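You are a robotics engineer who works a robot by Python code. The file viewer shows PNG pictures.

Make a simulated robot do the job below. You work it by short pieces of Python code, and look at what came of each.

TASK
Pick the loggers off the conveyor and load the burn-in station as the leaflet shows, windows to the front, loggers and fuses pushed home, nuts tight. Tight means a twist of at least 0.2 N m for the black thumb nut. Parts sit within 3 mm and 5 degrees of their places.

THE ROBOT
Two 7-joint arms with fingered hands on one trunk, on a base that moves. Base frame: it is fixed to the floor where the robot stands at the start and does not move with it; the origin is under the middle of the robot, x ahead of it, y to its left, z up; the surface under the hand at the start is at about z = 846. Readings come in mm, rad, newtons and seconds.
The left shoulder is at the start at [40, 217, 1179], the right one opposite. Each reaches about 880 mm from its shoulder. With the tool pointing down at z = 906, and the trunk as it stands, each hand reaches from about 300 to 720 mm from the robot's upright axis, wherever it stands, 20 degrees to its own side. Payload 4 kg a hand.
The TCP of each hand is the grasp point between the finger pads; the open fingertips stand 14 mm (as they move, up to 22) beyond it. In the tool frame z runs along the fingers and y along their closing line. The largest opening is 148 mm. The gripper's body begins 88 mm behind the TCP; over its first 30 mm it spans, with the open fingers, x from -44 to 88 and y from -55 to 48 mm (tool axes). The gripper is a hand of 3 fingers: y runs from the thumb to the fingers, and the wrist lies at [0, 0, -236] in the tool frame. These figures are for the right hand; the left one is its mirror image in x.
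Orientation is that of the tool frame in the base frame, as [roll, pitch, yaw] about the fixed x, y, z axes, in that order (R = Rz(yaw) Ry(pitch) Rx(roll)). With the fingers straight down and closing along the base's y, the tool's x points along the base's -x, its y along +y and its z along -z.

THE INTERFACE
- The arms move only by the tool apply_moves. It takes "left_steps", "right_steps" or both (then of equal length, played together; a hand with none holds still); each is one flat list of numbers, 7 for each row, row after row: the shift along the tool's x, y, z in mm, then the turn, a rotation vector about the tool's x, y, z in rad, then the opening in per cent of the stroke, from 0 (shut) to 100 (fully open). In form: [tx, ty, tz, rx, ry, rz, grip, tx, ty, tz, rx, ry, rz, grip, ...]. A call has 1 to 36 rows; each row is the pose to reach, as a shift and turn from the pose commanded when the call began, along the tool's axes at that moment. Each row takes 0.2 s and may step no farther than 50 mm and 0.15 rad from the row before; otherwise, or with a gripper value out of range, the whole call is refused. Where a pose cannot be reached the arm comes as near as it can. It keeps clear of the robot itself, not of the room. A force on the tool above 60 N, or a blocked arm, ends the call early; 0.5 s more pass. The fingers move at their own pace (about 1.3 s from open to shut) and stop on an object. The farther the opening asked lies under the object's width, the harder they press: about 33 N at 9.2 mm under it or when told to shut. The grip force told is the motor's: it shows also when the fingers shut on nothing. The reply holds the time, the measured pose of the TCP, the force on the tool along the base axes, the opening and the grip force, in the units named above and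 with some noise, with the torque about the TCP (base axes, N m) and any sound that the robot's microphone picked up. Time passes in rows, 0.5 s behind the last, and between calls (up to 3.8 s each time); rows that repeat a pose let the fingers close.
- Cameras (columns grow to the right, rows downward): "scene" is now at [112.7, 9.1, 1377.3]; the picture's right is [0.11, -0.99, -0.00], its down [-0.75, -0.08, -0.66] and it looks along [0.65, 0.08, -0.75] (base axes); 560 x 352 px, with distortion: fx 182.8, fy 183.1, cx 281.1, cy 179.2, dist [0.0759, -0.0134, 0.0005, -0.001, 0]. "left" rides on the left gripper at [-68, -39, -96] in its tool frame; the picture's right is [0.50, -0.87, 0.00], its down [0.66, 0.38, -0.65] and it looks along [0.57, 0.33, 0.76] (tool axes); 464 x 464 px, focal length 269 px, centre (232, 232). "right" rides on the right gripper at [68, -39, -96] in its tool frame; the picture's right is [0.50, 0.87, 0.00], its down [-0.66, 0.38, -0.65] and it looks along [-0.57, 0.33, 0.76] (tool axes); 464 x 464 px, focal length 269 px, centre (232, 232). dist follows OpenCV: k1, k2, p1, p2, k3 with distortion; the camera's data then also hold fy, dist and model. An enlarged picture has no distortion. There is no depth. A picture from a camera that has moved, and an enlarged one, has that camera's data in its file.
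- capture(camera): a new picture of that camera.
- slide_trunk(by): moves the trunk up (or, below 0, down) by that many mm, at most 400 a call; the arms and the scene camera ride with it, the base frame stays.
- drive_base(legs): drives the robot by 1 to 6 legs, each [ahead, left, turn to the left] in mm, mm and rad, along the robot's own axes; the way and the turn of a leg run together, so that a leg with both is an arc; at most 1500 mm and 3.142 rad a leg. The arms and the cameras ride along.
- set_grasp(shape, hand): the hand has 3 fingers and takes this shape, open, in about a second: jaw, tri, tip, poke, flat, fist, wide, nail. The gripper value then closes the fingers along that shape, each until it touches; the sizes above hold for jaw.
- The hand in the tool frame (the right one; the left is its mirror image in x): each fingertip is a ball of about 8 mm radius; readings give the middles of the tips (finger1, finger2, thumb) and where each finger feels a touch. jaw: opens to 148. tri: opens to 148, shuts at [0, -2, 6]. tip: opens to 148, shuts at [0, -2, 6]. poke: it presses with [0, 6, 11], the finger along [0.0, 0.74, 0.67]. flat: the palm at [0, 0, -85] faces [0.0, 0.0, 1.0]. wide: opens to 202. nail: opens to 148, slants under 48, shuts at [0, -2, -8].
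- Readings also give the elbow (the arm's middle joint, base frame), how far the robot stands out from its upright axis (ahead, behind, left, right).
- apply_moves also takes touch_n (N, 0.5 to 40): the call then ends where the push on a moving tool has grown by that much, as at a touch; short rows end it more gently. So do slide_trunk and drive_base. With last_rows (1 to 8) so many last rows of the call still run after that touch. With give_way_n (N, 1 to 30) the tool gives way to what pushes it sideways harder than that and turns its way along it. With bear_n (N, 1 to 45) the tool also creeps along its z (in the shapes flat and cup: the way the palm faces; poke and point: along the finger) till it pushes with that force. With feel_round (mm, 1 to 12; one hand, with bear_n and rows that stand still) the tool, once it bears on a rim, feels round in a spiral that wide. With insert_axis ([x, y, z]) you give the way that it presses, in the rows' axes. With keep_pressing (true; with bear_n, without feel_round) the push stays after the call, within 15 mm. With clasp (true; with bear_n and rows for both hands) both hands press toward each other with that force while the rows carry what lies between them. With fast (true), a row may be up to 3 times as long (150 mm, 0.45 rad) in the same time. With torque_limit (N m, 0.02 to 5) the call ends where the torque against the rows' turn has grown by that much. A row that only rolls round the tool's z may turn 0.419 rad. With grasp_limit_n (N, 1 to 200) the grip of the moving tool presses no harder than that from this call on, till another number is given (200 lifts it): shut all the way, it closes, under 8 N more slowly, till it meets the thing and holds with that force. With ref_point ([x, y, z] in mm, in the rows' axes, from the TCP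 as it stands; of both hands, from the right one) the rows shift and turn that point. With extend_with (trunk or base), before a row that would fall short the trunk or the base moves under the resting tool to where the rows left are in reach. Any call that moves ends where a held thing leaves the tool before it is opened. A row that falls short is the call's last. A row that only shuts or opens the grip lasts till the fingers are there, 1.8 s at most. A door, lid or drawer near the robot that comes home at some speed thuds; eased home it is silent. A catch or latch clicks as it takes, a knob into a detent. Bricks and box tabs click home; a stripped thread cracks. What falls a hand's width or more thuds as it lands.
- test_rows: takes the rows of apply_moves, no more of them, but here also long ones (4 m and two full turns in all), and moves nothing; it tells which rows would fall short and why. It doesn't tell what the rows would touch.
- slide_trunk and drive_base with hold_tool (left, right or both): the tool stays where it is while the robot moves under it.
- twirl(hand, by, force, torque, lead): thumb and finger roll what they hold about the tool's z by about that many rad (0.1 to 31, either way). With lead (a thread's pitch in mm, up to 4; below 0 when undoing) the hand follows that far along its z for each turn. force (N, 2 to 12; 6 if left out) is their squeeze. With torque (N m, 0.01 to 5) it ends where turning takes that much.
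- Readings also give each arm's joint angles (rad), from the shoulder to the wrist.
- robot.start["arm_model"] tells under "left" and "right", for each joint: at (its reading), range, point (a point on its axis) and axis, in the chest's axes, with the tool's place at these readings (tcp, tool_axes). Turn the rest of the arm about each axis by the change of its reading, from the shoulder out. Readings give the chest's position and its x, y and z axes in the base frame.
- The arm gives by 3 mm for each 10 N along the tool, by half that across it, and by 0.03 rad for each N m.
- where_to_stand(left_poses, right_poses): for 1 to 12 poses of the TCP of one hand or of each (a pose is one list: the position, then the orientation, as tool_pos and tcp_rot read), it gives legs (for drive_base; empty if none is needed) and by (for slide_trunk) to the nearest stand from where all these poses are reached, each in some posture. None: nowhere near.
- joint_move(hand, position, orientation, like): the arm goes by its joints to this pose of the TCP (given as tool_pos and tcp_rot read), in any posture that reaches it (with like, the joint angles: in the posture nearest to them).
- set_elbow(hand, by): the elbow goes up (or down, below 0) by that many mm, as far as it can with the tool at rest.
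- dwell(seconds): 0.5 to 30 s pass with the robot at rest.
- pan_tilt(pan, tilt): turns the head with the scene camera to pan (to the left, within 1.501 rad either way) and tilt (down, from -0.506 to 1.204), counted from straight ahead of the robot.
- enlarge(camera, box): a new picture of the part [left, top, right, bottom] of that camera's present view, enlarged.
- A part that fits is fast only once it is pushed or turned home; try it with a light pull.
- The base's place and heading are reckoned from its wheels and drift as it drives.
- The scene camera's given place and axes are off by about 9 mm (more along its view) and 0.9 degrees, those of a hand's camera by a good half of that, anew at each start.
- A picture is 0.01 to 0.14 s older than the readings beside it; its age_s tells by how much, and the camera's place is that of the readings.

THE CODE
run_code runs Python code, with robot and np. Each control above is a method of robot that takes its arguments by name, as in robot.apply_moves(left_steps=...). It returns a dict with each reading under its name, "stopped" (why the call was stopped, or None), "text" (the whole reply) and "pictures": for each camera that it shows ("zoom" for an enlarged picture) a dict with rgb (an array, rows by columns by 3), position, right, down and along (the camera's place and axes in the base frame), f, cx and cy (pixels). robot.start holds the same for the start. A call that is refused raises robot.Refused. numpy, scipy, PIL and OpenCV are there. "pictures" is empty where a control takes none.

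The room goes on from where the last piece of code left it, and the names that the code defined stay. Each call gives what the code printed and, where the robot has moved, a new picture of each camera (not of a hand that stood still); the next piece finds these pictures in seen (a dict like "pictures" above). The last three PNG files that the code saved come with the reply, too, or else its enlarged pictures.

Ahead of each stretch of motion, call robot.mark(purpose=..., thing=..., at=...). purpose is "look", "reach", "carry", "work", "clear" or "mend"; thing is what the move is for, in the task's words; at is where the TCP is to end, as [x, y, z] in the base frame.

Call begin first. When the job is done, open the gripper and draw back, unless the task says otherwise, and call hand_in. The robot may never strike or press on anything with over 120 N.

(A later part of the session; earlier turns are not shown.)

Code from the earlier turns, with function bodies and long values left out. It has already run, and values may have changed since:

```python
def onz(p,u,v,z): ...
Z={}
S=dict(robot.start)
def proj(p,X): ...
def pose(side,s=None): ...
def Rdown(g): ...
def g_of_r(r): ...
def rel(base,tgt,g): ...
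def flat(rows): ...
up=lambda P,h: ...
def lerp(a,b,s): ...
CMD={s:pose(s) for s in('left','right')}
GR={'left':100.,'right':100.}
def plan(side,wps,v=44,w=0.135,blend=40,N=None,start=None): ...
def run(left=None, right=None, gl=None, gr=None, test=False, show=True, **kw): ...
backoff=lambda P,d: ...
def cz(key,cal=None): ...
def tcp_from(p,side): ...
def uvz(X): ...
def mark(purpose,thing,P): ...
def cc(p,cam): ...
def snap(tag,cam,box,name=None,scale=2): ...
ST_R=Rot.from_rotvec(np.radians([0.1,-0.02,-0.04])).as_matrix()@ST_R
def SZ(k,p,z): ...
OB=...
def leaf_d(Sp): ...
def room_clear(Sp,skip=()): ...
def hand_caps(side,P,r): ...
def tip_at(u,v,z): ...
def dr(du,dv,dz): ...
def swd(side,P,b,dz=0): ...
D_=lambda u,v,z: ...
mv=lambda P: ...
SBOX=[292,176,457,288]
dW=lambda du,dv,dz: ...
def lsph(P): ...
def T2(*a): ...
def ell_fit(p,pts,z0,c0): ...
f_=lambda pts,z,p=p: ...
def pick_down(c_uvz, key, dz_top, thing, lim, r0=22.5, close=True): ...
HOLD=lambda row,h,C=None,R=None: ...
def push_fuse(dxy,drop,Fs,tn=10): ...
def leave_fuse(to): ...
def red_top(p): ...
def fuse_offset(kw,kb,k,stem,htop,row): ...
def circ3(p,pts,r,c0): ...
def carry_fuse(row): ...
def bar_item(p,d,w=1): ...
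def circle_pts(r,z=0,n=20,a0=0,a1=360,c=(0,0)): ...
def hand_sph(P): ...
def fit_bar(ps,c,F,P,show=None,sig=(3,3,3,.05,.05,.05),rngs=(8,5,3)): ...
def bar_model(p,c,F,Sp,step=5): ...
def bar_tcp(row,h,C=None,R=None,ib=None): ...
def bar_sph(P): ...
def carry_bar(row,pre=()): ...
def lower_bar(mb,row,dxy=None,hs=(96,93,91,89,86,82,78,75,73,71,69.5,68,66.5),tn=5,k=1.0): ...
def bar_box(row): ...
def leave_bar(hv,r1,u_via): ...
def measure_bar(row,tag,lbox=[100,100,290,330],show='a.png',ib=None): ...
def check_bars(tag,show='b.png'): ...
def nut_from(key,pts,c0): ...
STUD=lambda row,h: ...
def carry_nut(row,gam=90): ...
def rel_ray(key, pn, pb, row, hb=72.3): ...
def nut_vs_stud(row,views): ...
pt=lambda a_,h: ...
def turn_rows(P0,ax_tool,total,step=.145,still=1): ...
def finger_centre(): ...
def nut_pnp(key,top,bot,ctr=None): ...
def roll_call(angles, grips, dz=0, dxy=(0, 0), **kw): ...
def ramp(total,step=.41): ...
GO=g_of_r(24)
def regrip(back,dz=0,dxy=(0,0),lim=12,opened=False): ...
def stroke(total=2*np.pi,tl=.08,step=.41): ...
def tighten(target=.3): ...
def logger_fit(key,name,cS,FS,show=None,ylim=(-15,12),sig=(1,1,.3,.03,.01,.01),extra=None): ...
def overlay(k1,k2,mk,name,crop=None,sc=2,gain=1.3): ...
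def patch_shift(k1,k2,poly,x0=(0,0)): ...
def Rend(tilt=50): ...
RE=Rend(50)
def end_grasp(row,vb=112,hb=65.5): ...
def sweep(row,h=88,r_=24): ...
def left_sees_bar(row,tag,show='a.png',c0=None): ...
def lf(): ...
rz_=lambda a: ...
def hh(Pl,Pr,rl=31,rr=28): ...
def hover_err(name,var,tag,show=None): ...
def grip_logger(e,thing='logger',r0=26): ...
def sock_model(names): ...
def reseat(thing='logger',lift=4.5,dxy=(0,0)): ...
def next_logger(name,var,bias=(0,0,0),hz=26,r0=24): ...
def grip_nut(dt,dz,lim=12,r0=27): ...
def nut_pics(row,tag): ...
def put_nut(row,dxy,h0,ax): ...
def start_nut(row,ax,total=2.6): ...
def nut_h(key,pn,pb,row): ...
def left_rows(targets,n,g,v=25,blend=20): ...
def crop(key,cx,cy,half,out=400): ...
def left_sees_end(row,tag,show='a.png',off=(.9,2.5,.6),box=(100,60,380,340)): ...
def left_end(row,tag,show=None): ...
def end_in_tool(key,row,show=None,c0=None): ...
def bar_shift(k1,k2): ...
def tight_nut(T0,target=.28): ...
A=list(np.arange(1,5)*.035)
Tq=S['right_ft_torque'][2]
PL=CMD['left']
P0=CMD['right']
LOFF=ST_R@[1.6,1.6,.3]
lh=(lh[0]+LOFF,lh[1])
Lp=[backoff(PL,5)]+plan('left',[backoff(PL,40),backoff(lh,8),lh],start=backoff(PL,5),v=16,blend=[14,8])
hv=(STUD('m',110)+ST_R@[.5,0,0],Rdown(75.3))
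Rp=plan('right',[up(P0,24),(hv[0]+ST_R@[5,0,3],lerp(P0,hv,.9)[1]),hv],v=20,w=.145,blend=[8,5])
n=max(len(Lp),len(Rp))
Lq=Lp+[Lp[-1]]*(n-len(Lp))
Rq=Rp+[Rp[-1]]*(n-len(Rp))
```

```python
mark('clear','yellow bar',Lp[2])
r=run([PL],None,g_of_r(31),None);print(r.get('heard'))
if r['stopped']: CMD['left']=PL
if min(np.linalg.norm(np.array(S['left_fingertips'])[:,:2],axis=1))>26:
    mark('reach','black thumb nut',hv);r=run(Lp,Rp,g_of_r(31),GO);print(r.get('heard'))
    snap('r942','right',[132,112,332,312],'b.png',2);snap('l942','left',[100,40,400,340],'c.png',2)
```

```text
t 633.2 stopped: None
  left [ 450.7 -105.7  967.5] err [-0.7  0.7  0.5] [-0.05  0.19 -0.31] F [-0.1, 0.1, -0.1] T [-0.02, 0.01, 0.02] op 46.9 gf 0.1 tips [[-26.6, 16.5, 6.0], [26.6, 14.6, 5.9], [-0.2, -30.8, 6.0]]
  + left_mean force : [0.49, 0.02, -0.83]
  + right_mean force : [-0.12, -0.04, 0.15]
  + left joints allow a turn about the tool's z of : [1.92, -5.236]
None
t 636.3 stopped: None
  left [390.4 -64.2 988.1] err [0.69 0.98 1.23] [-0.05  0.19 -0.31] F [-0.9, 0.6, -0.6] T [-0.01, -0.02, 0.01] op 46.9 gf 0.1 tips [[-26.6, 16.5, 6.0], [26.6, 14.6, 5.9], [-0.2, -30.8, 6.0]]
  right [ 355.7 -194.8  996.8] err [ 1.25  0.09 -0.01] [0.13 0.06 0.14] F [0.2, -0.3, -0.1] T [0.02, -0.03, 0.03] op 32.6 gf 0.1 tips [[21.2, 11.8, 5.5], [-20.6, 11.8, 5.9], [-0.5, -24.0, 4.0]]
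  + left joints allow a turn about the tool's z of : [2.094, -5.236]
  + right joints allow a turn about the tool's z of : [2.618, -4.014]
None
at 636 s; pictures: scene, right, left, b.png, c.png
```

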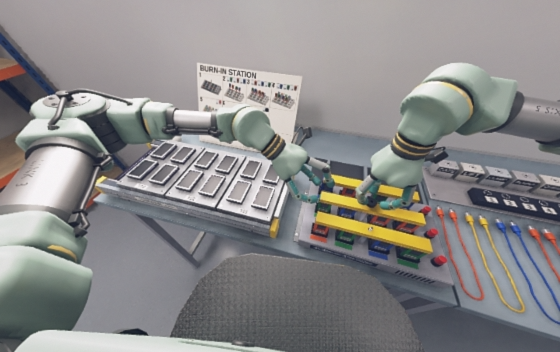

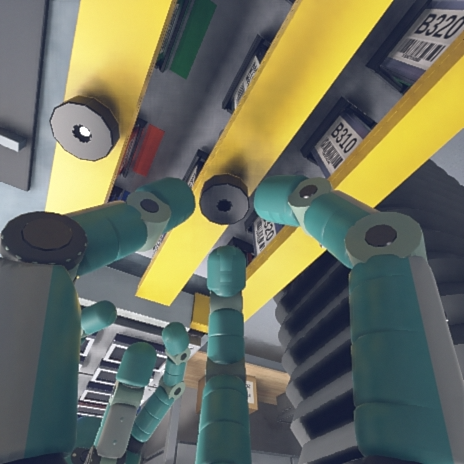

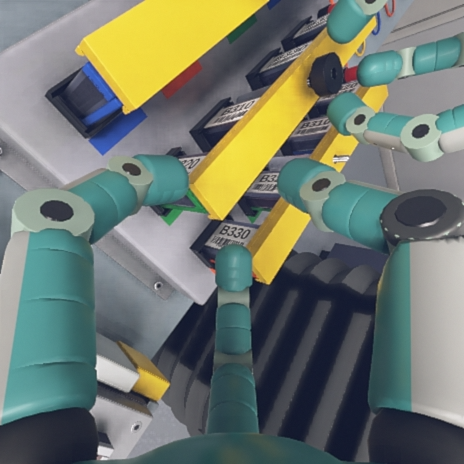

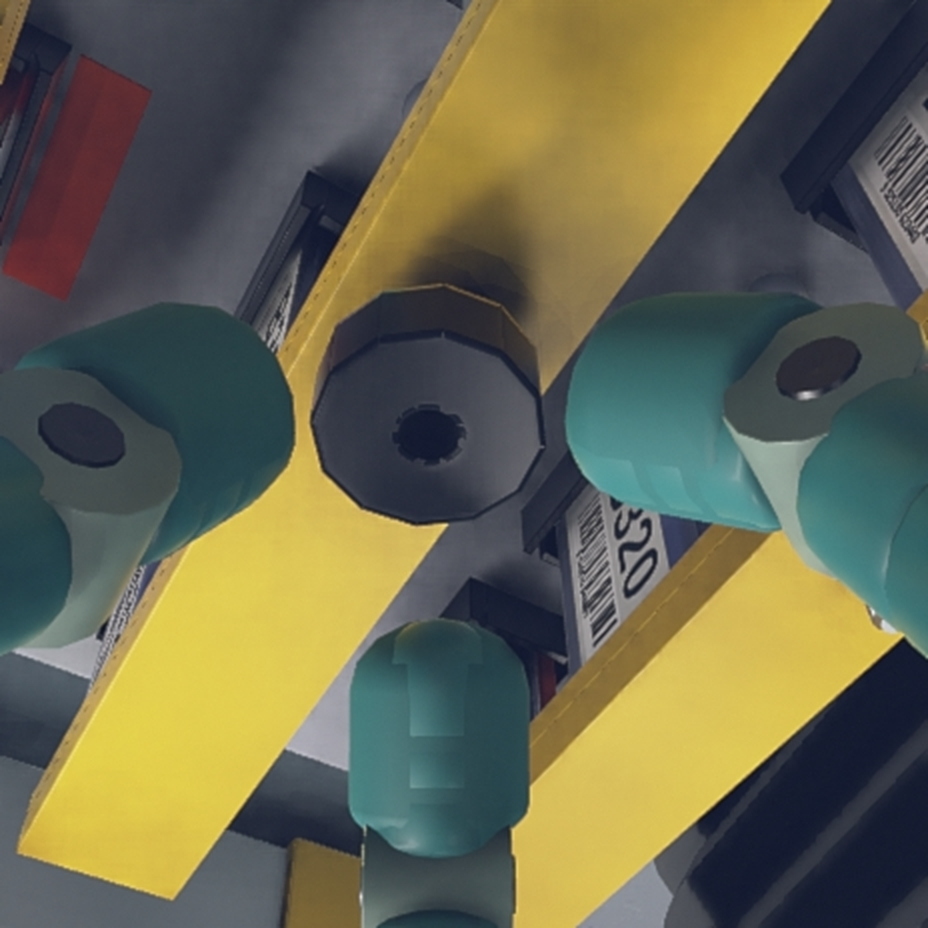

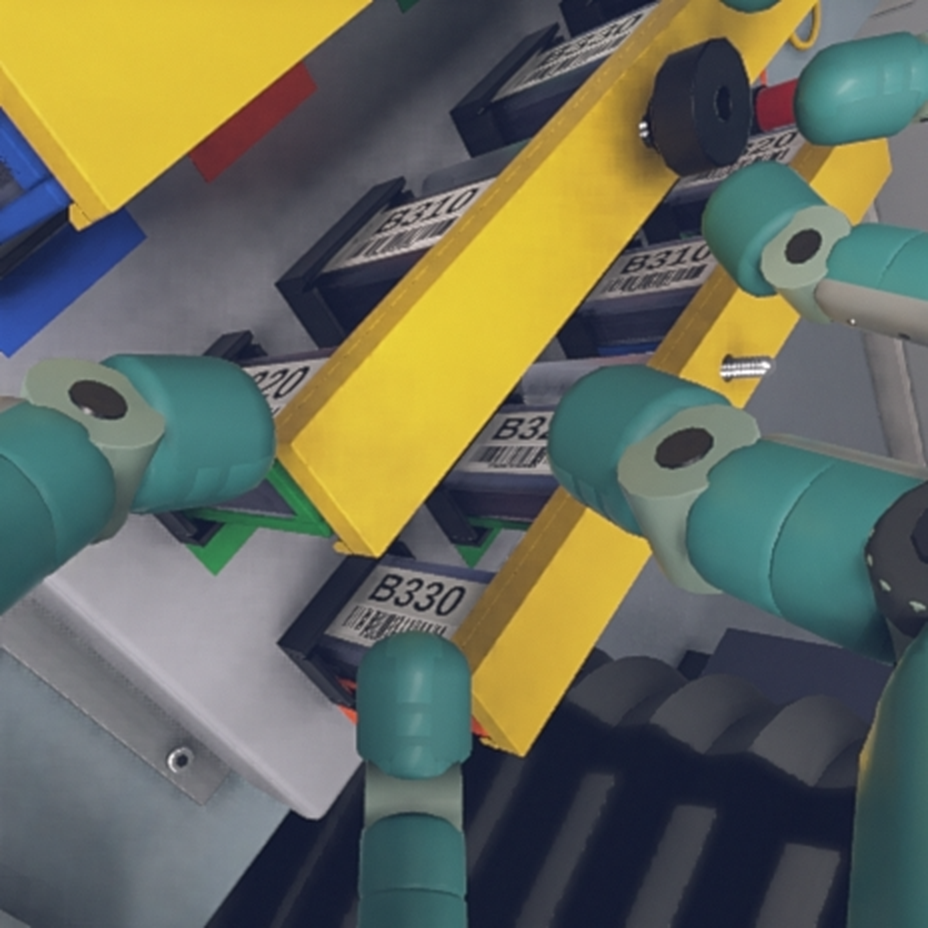

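```python
NROW='m'
pts=[(441,334),(498,353),(536,394),(544,445),(523,491),(475,519),(415,525),(360,508),(323,468),(312,419),(330,370),(379,338)]
c,e_,az=nut_from('r942',pts,STUD('m',91.4));Pt=tcp_from(Z['r942'],'right');print(ST_R.T@(c-STUD('m',0)),e_,az,'in tool',Pt[1].T@(c-Pt[0]))
c2=onz(cz('r942'),429.5/2,434.5/2,STUD('m',91.4)[2]);print(ST_R.T@(c2-STUD('m',0)),Pt[1].T@(c2-Pt[0]),ST_R.T@(Pt[0]-STUD('m',0)),ST_R.T@(pose('right')[0]-STUD('m',0)))
```

```text
[-0.68  1.99 92.61] 0.33 -7.05170905348374 in tool [-0.79 -0.24 18.27]
[-1.07  2.54 91.4 ] [-1.33  0.14 19.48] [ -0.86   1.19 110.88] [  1.69   0.4  109.99]
at 636 s; pictures: none, as the robot has not moved
```

```python
r=grip_nut([-1.2,-.7],17.7,r0=24)
snap('r943','right',[182,162,272,252],'a.png',2)
if not r['stopped'] and all(x is not None for x in S['right_touch']):
    r=start_nut('m',[.3,.6],2.5)
snap('r944','right',[182,162,272,252],'b.png',2)
```

```text
t 638.6 stopped: None
  right [ 355.7 -193.1  979.4] err [0.27 0.81 0.29] [0.15 0.11 0.08] F [-0.2, -0.2, 0.3] T [-0.03, -0.03, 0.0] op 19.6 gf 8.6 tips [[15.6, 8.3, 6.1], [-14.7, 8.0, 5.3], [0.7, -17.2, 6.5]]
  + left_mean force : [0.42, -0.15, 0.31]
  + right_mean force : [-0.41, 0.59, -0.12]
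  + right_touch : [[12.7, 6.9, 6.0], [-9.0, 7.3, 5.8], [1.3, -11.9, 5.9]]
  + right joints allow a turn about the tool's z of : [2.618, -4.014]
None
t 643.0 stopped: None
  right [ 355.9 -196.1  977.9] err [ 1.57 -1.55 -1.21] [ 0.09 -0.37  0.01] F [1.3, -4.2, 2.7] T [0.01, 0.03, 0.03] op 19.9 gf 11.7 tips [[15.6, 8.3, 6.1], [-13.9, 8.2, 6.4], [0.5, -16.4, 5.8]]
  + right_touch : [[12.4, 7.6, 5.3], [-8.9, 6.8, 6.6], [0.8, -11.9, 6.3]]
  + right joints allow a turn about the tool's z of : [0.175, -6.283]
sank -1.5 None [ 2.21 -0.83 91.09]
at 643 s; pictures: scene, right, a.png, b.png
```

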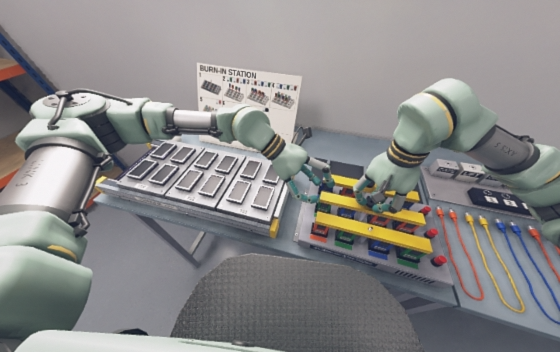

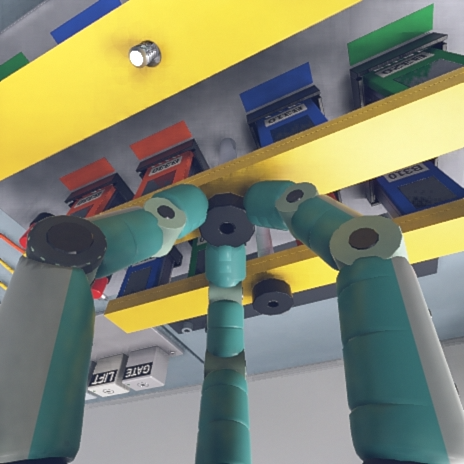

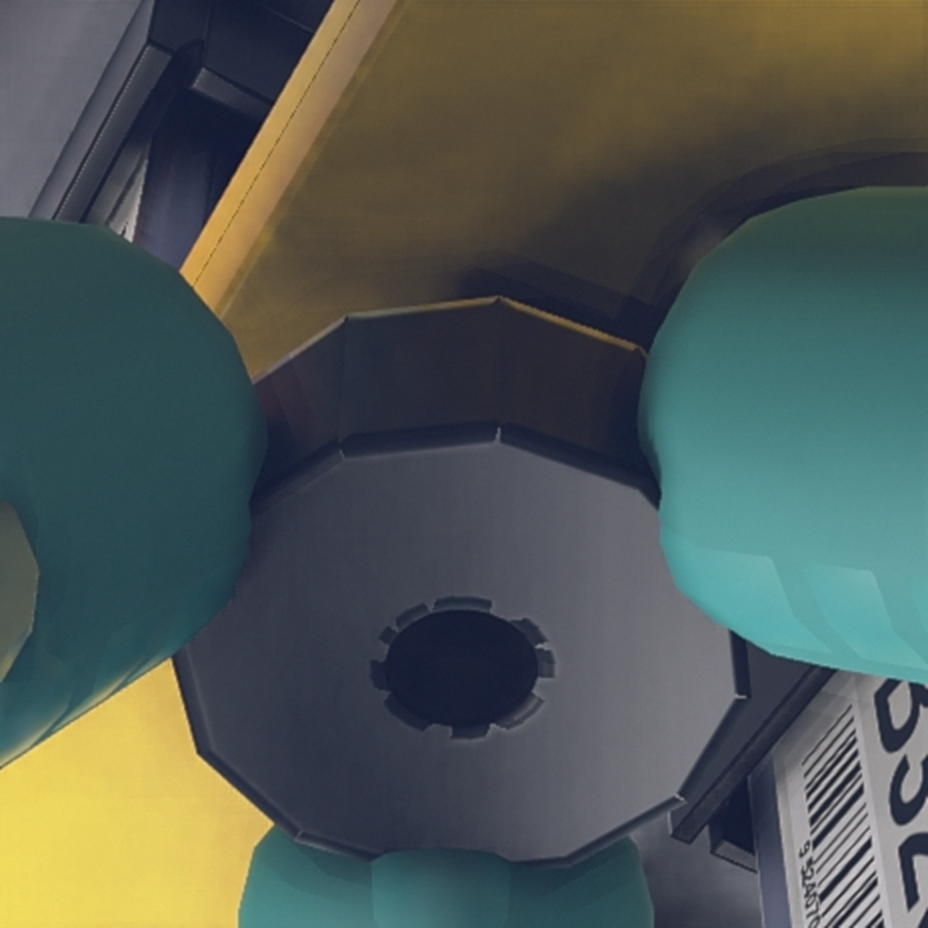

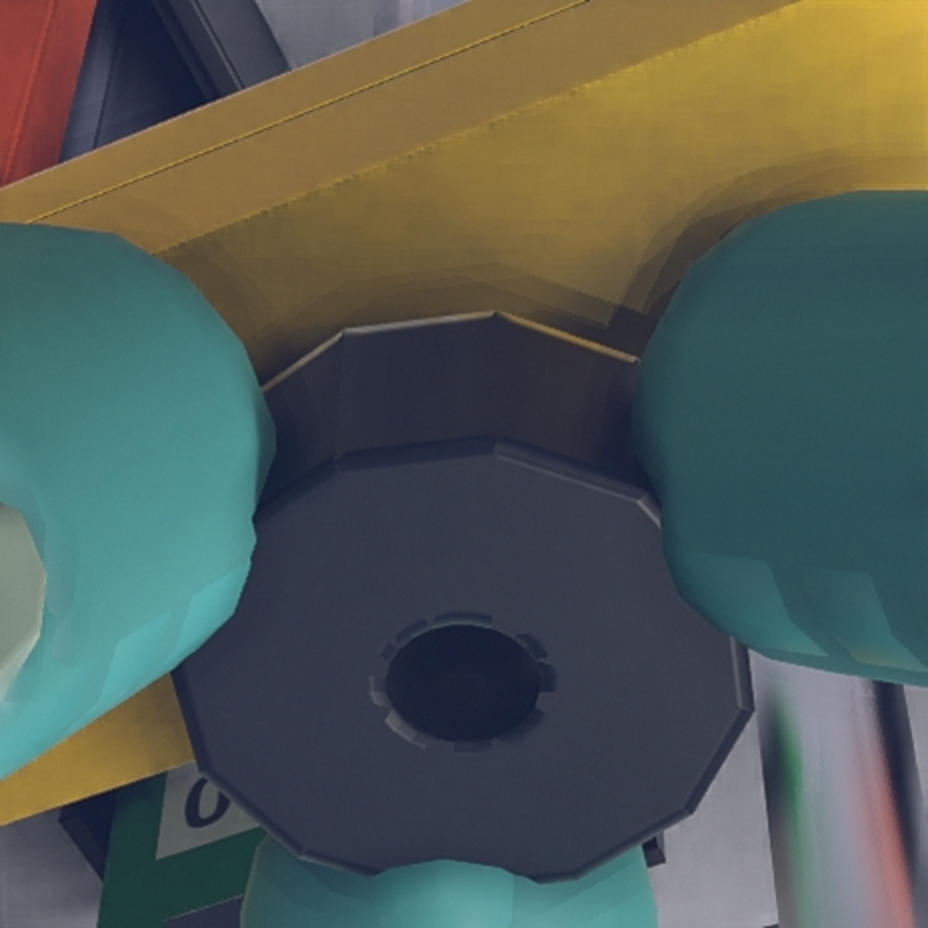

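```python
mark('work','black thumb nut',(STUD('m',89),None))
for i,(dz_,dxy_) in enumerate([(0,(.2,-.5)),(.7,(0,0)),(.7,(0,0))]):
    r=regrip(2*np.pi,dz=dz_,dxy=dxy_)
    if r['stopped'] or r.get('heard'): break
    r=stroke(2*np.pi,tl=.1)
    snap('r945_%d'%i,'right',[182,162,272,252],'abc'[i]+'.png',2)
    if r['stopped'] or r.get('heard'): break
```

```text
t 649.7 None | pos [ 0.42  1.27 89.69] gam -67.8 F [0.4, 0.0, -0.1] T [-0.03, 0.01, 0.0] gf 8.2 tips [[15.8, 8.6, 6.1], [-16.9, 8.9, 6.1], [0.2, -17.7, 5.9]] room [6.283, -0.175] 
t 653.8 None | pos [ 2.09 -0.36 87.99] gam -68.0 F [-0.1, -1.5, -0.2] T [-0.04, 0.01, 0.03] gf 8.2 tips [[16.3, 8.7, 6.2], [-15.2, 8.5, 6.6], [0.2, -18.3, 4.7]] room [0.175, -6.283] 
t 659.3 None | pos [ 0.72  0.11 89.89] gam -68.0 F [-0.3, -0.8, 1.6] T [-0.04, 0.01, 0.01] gf 8.5 tips [[14.8, 8.1, 4.2], [-15.8, 8.7, 4.7], [0.2, -18.3, 4.7]] room [6.283, -0.175] 
t 663.3 None | pos [ 1.15  0.44 89.69] gam -67.9 F [2.7, -0.9, 0.8] T [-0.03, 0.03, 0.05] gf 11.9 tips [[15.5, 8.4, 5.8], [-14.5, 8.9, 5.3], [0.3, -18.3, 6.7]] room [0.175, -6.283] 
t 669.2 None | pos [ 0.11  2.44 89.89] gam -67.7 F [0.4, -0.5, -0.1] T [-0.03, -0.03, 0.01] gf 8.7 tips [[14.4, 9.0, 6.3], [-16.2, 9.0, 6.4], [0.3, -18.3, 6.7]] room [6.283, -0.175] 
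t 673.2 None | pos [ 1.26  0.05 89.29] gam -67.8 F [-0.7, -0.4, 0.2] T [0.01, 0.02, 0.05] gf 8.4 tips [[14.9, 9.1, 4.1], [-16.2, 9.0, 6.4], [0.3, -18.3, 6.7]] room [0.175, -6.283]
at 673 s; pictures: scene, a.png, b.png, c.png
```

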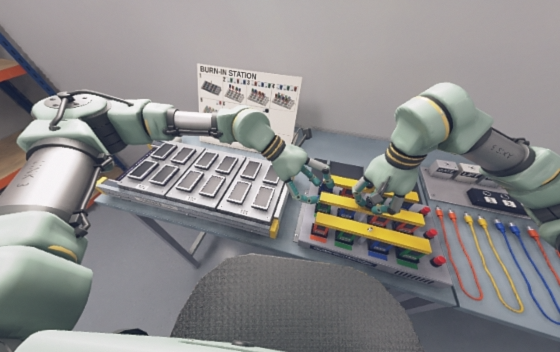

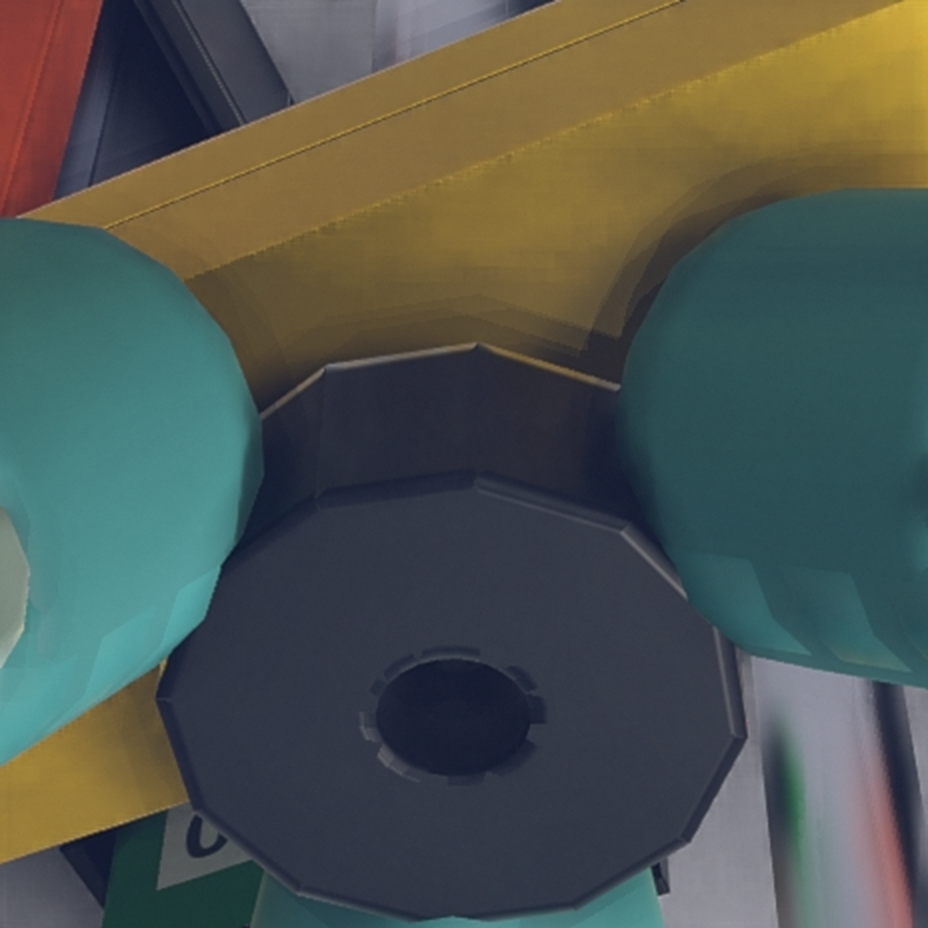

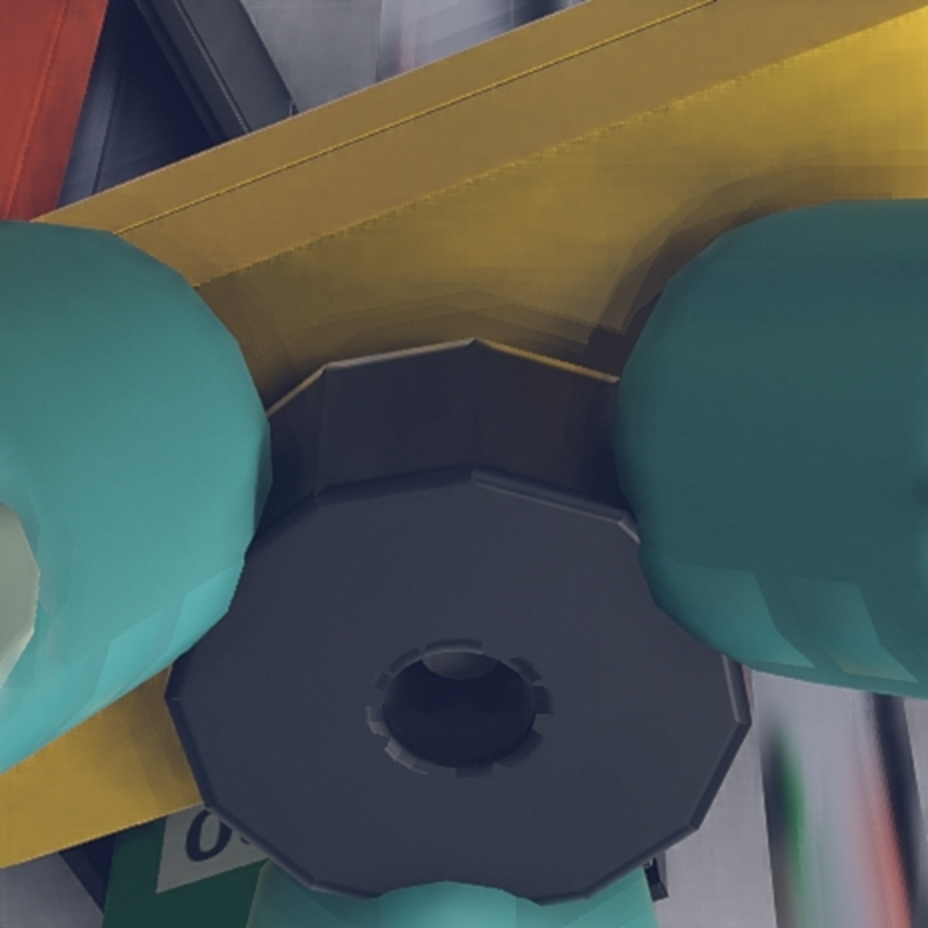

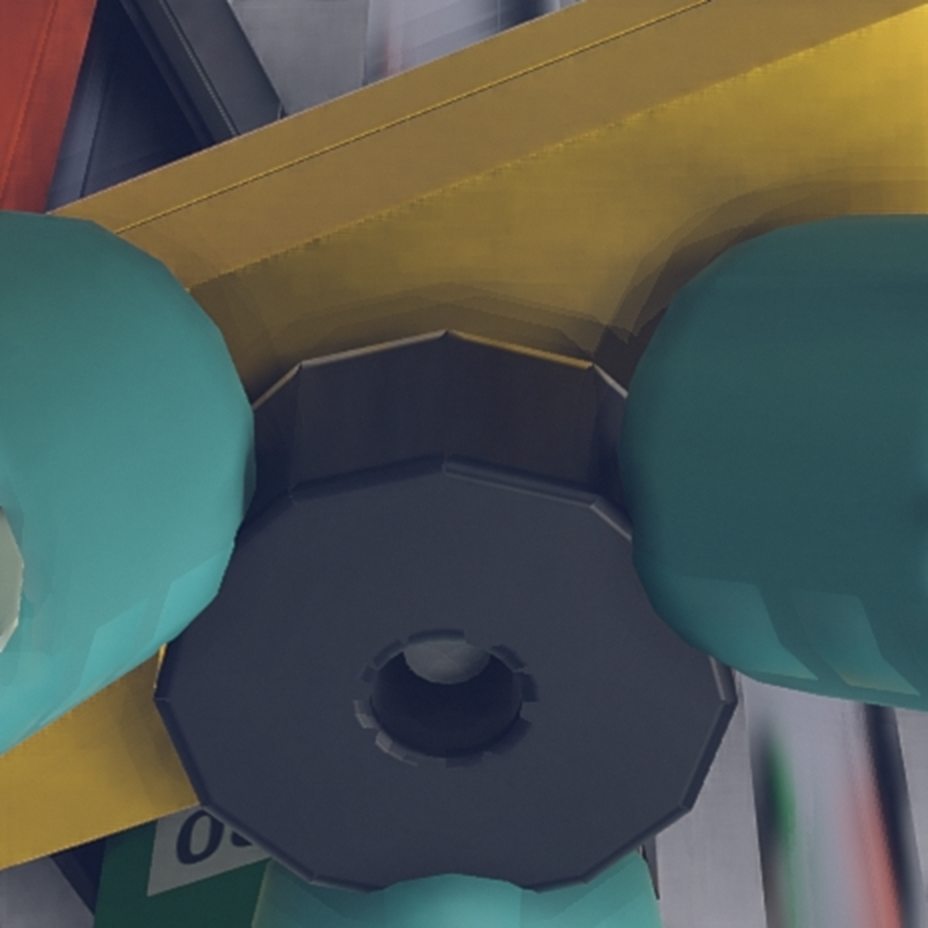

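```python
snap('l946','left',[150,140,270,260],'a.png',2)
snap('l946z','left',[165,175,235,245],'b.png',2)
p_=cc(robot.capture(camera='right')['pictures']['right'],'r');uv=proj(p_,STUD('f',72.3))[0];snap('r946f','right',[int(uv[0])-35,max(0,int(uv[1])-35),int(uv[0])+35,max(0,int(uv[1])-35)+70],'c.png',2)
```

```text
at 673 s; pictures: a.png, b.png, c.png
```

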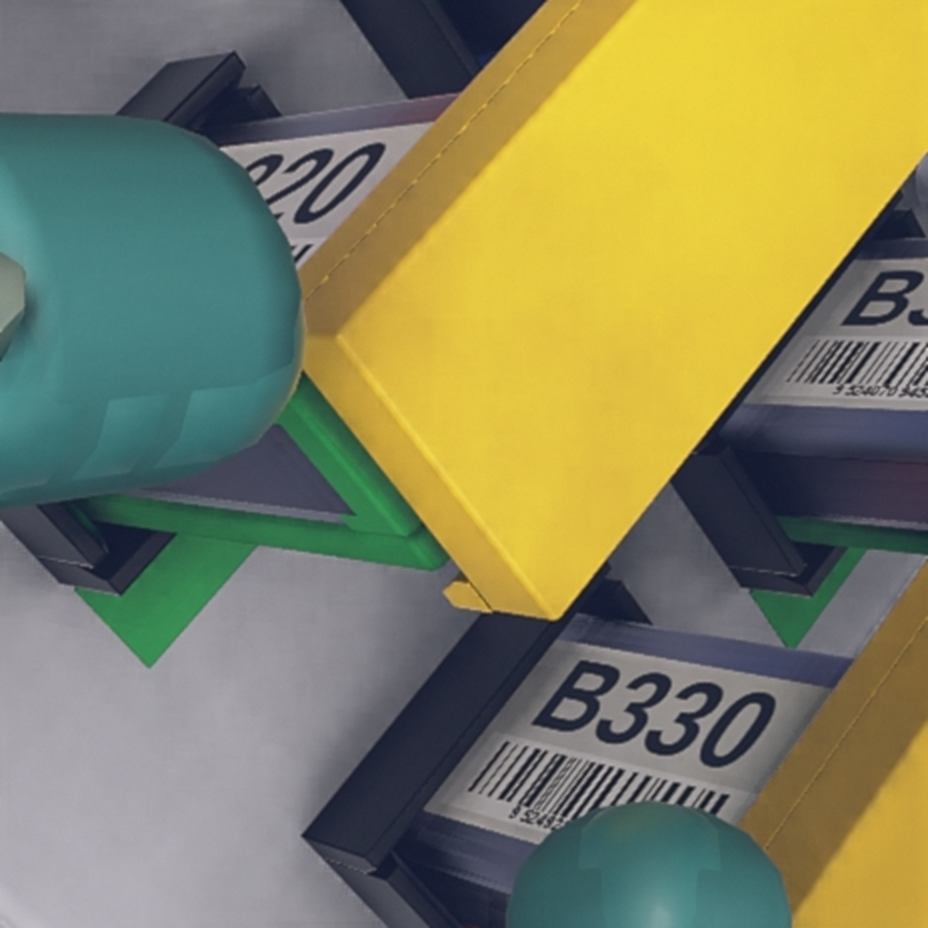

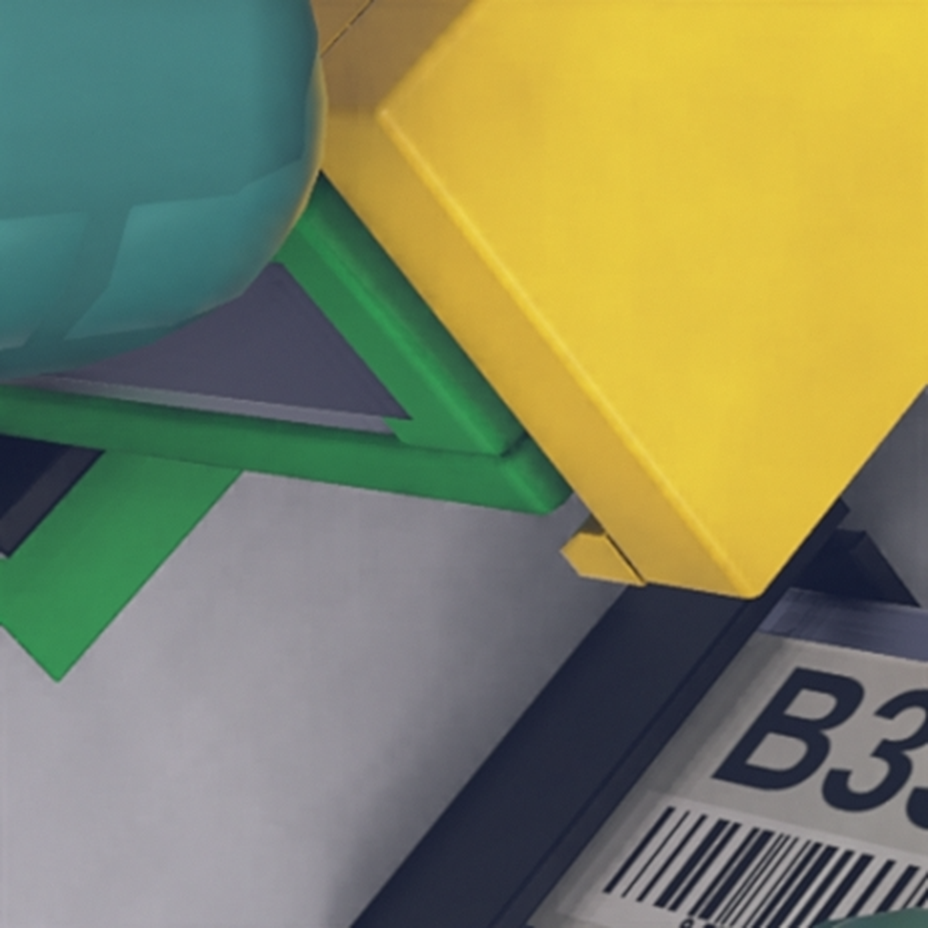

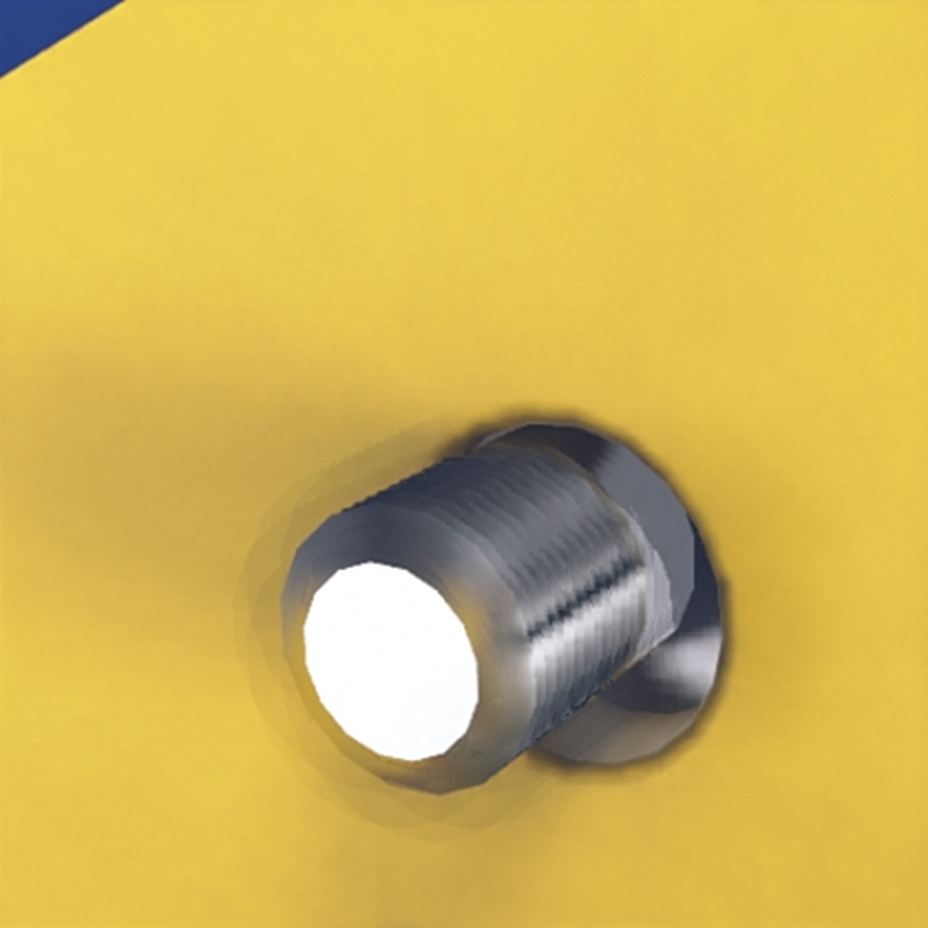

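```python
snap('l947','left',[20,0,180,160],'a.png',2)
snap('l947z','left',[60,20,160,120],'b.png',2)
check_bars('947');snap('s947b','scene',SBOX,'c.png',2)
```

```text
b [-3.97  1.07 76.81] [ 0.43 -0.09 -0.25] (0.12, 105, 165)
m [-4.41  1.07 76.93] [0.5  0.07 0.3 ] (0.09, 147, 165)
f [-2.11  2.5  77.38] [0.81 0.1  0.3 ] (0.06, 165, 165)
at 673 s; pictures: a.png, b.png, c.png
```

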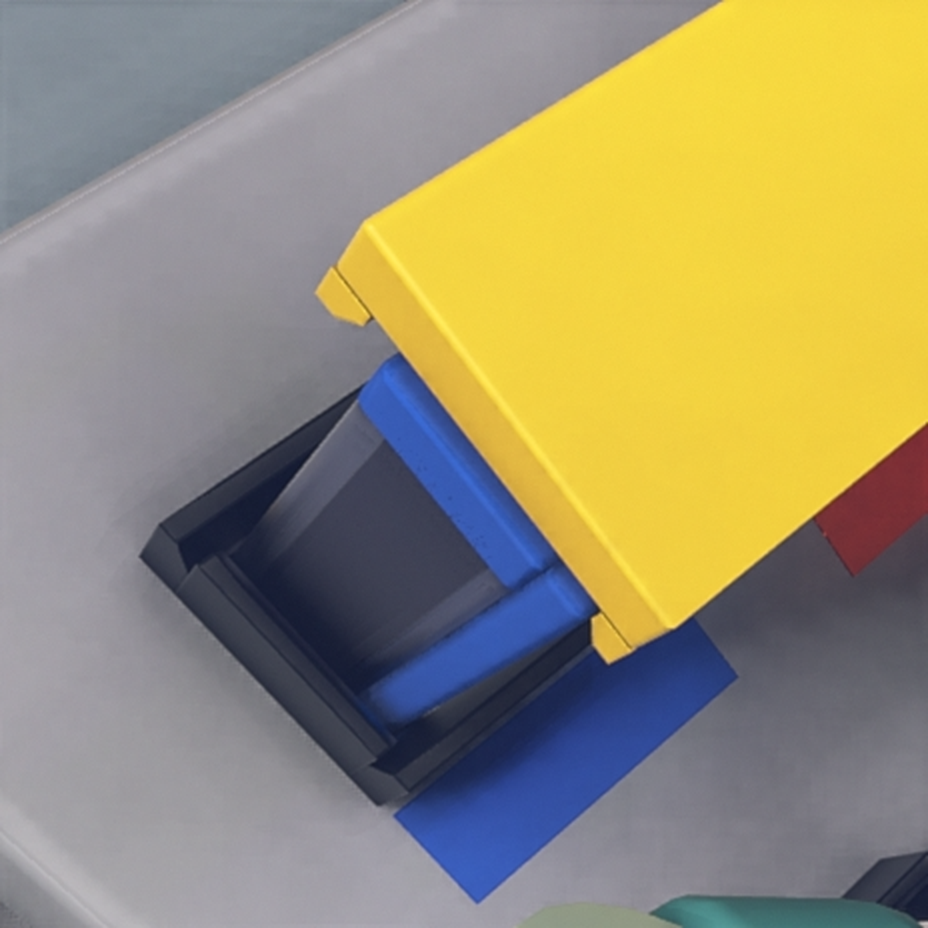

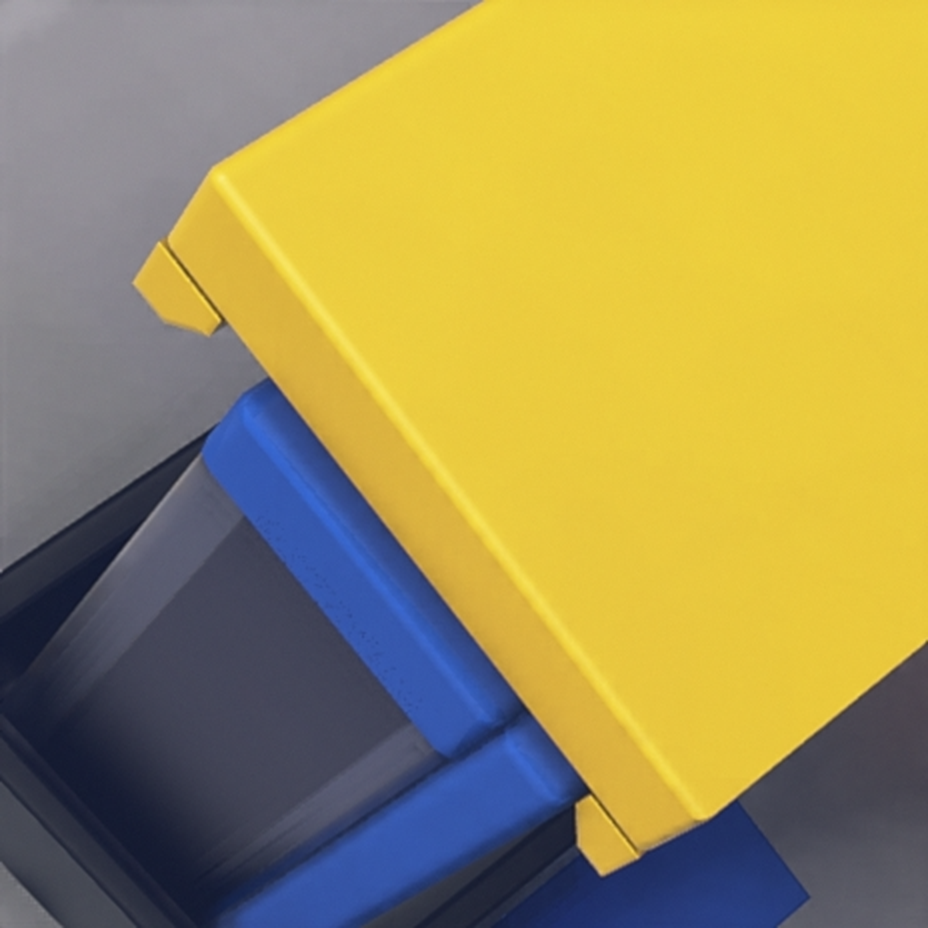

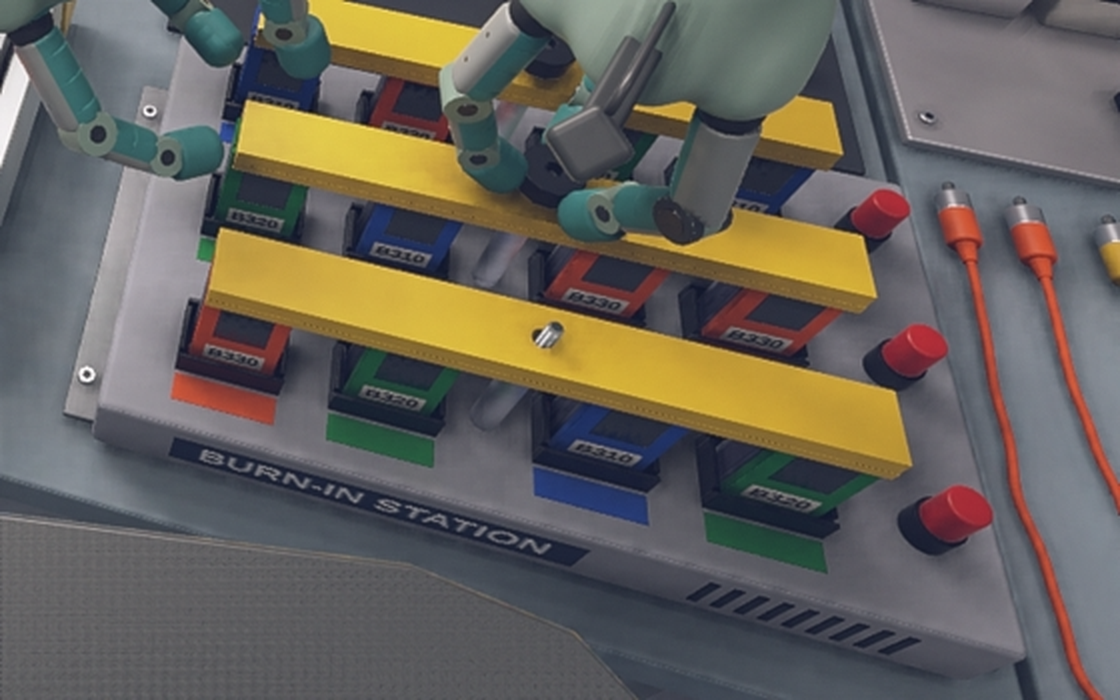

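```python
PL=CMD['left'];dL=ST_R@np.array([-2.1,-24.2,-21.7]);gL=(PL[0]+dL,PL[1])
A=[0.]+ramp(-2*np.pi);A+=[A[-1]];n=len(A)
Lp=[PL]*(n-6)+[(PL[0]+dL*s_,PL[1]) for s_ in(.15,.42,.7,.9,1,1)]
ls=flat([rel(PL,p,GR['left']) for p in Lp]);mark('work','black thumb nut',(STUD('m',88),None))
r=roll_call(A,[GO]*(n-1)+[0],dz=0,grasp_limit_n=12,left_steps=ls)
if not r['stopped']:
    CMD['left']=gL;r=stroke(3.7,tl=.08)
snap('l948','left',[82,82,382,382],'b.png',2);snap('r948','right',[182,162,272,252],'a.png',2)
e1=end_in_tool('l948','m');print(S['left_ft_force'],ST_R.T@(pose('left')[0]-end_grasp('m')[0]))
snap('l948z','left',[150,150,310,310],'c.png',2)
```

```text
t 679.3 None | pos [ 0.49  1.39 88.39] gam -67.9 F [-1.8, -0.2, 0.5] T [-0.02, -0.03, -0.02] gf 11.6 tips [[13.7, 7.0, 5.1], [-16.4, 9.2, 5.1], [0.3, -18.3, 6.7]] room [6.283, -0.175] 
t 682.0 None | pos [ 1.26  0.04 87.79] gam 80.1 F [2.0, -2.7, -0.2] T [0.0, 0.0, 0.01] gf 12.3 tips [[14.9, 7.3, 4.7], [-16.4, 9.2, 5.1], [0.0, -16.8, 5.2]] room [2.793, -4.014] 
l948 bar point from the TCP [ 1.65  5.16 -4.79] [-0.57  1.04  0.41] (0.21, 148, 149)
[-0.3, -0.4, 0.1] [-0.11  2.65  0.44]
at 682 s; pictures: scene, right, left, b.png, a.png, c.png
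```

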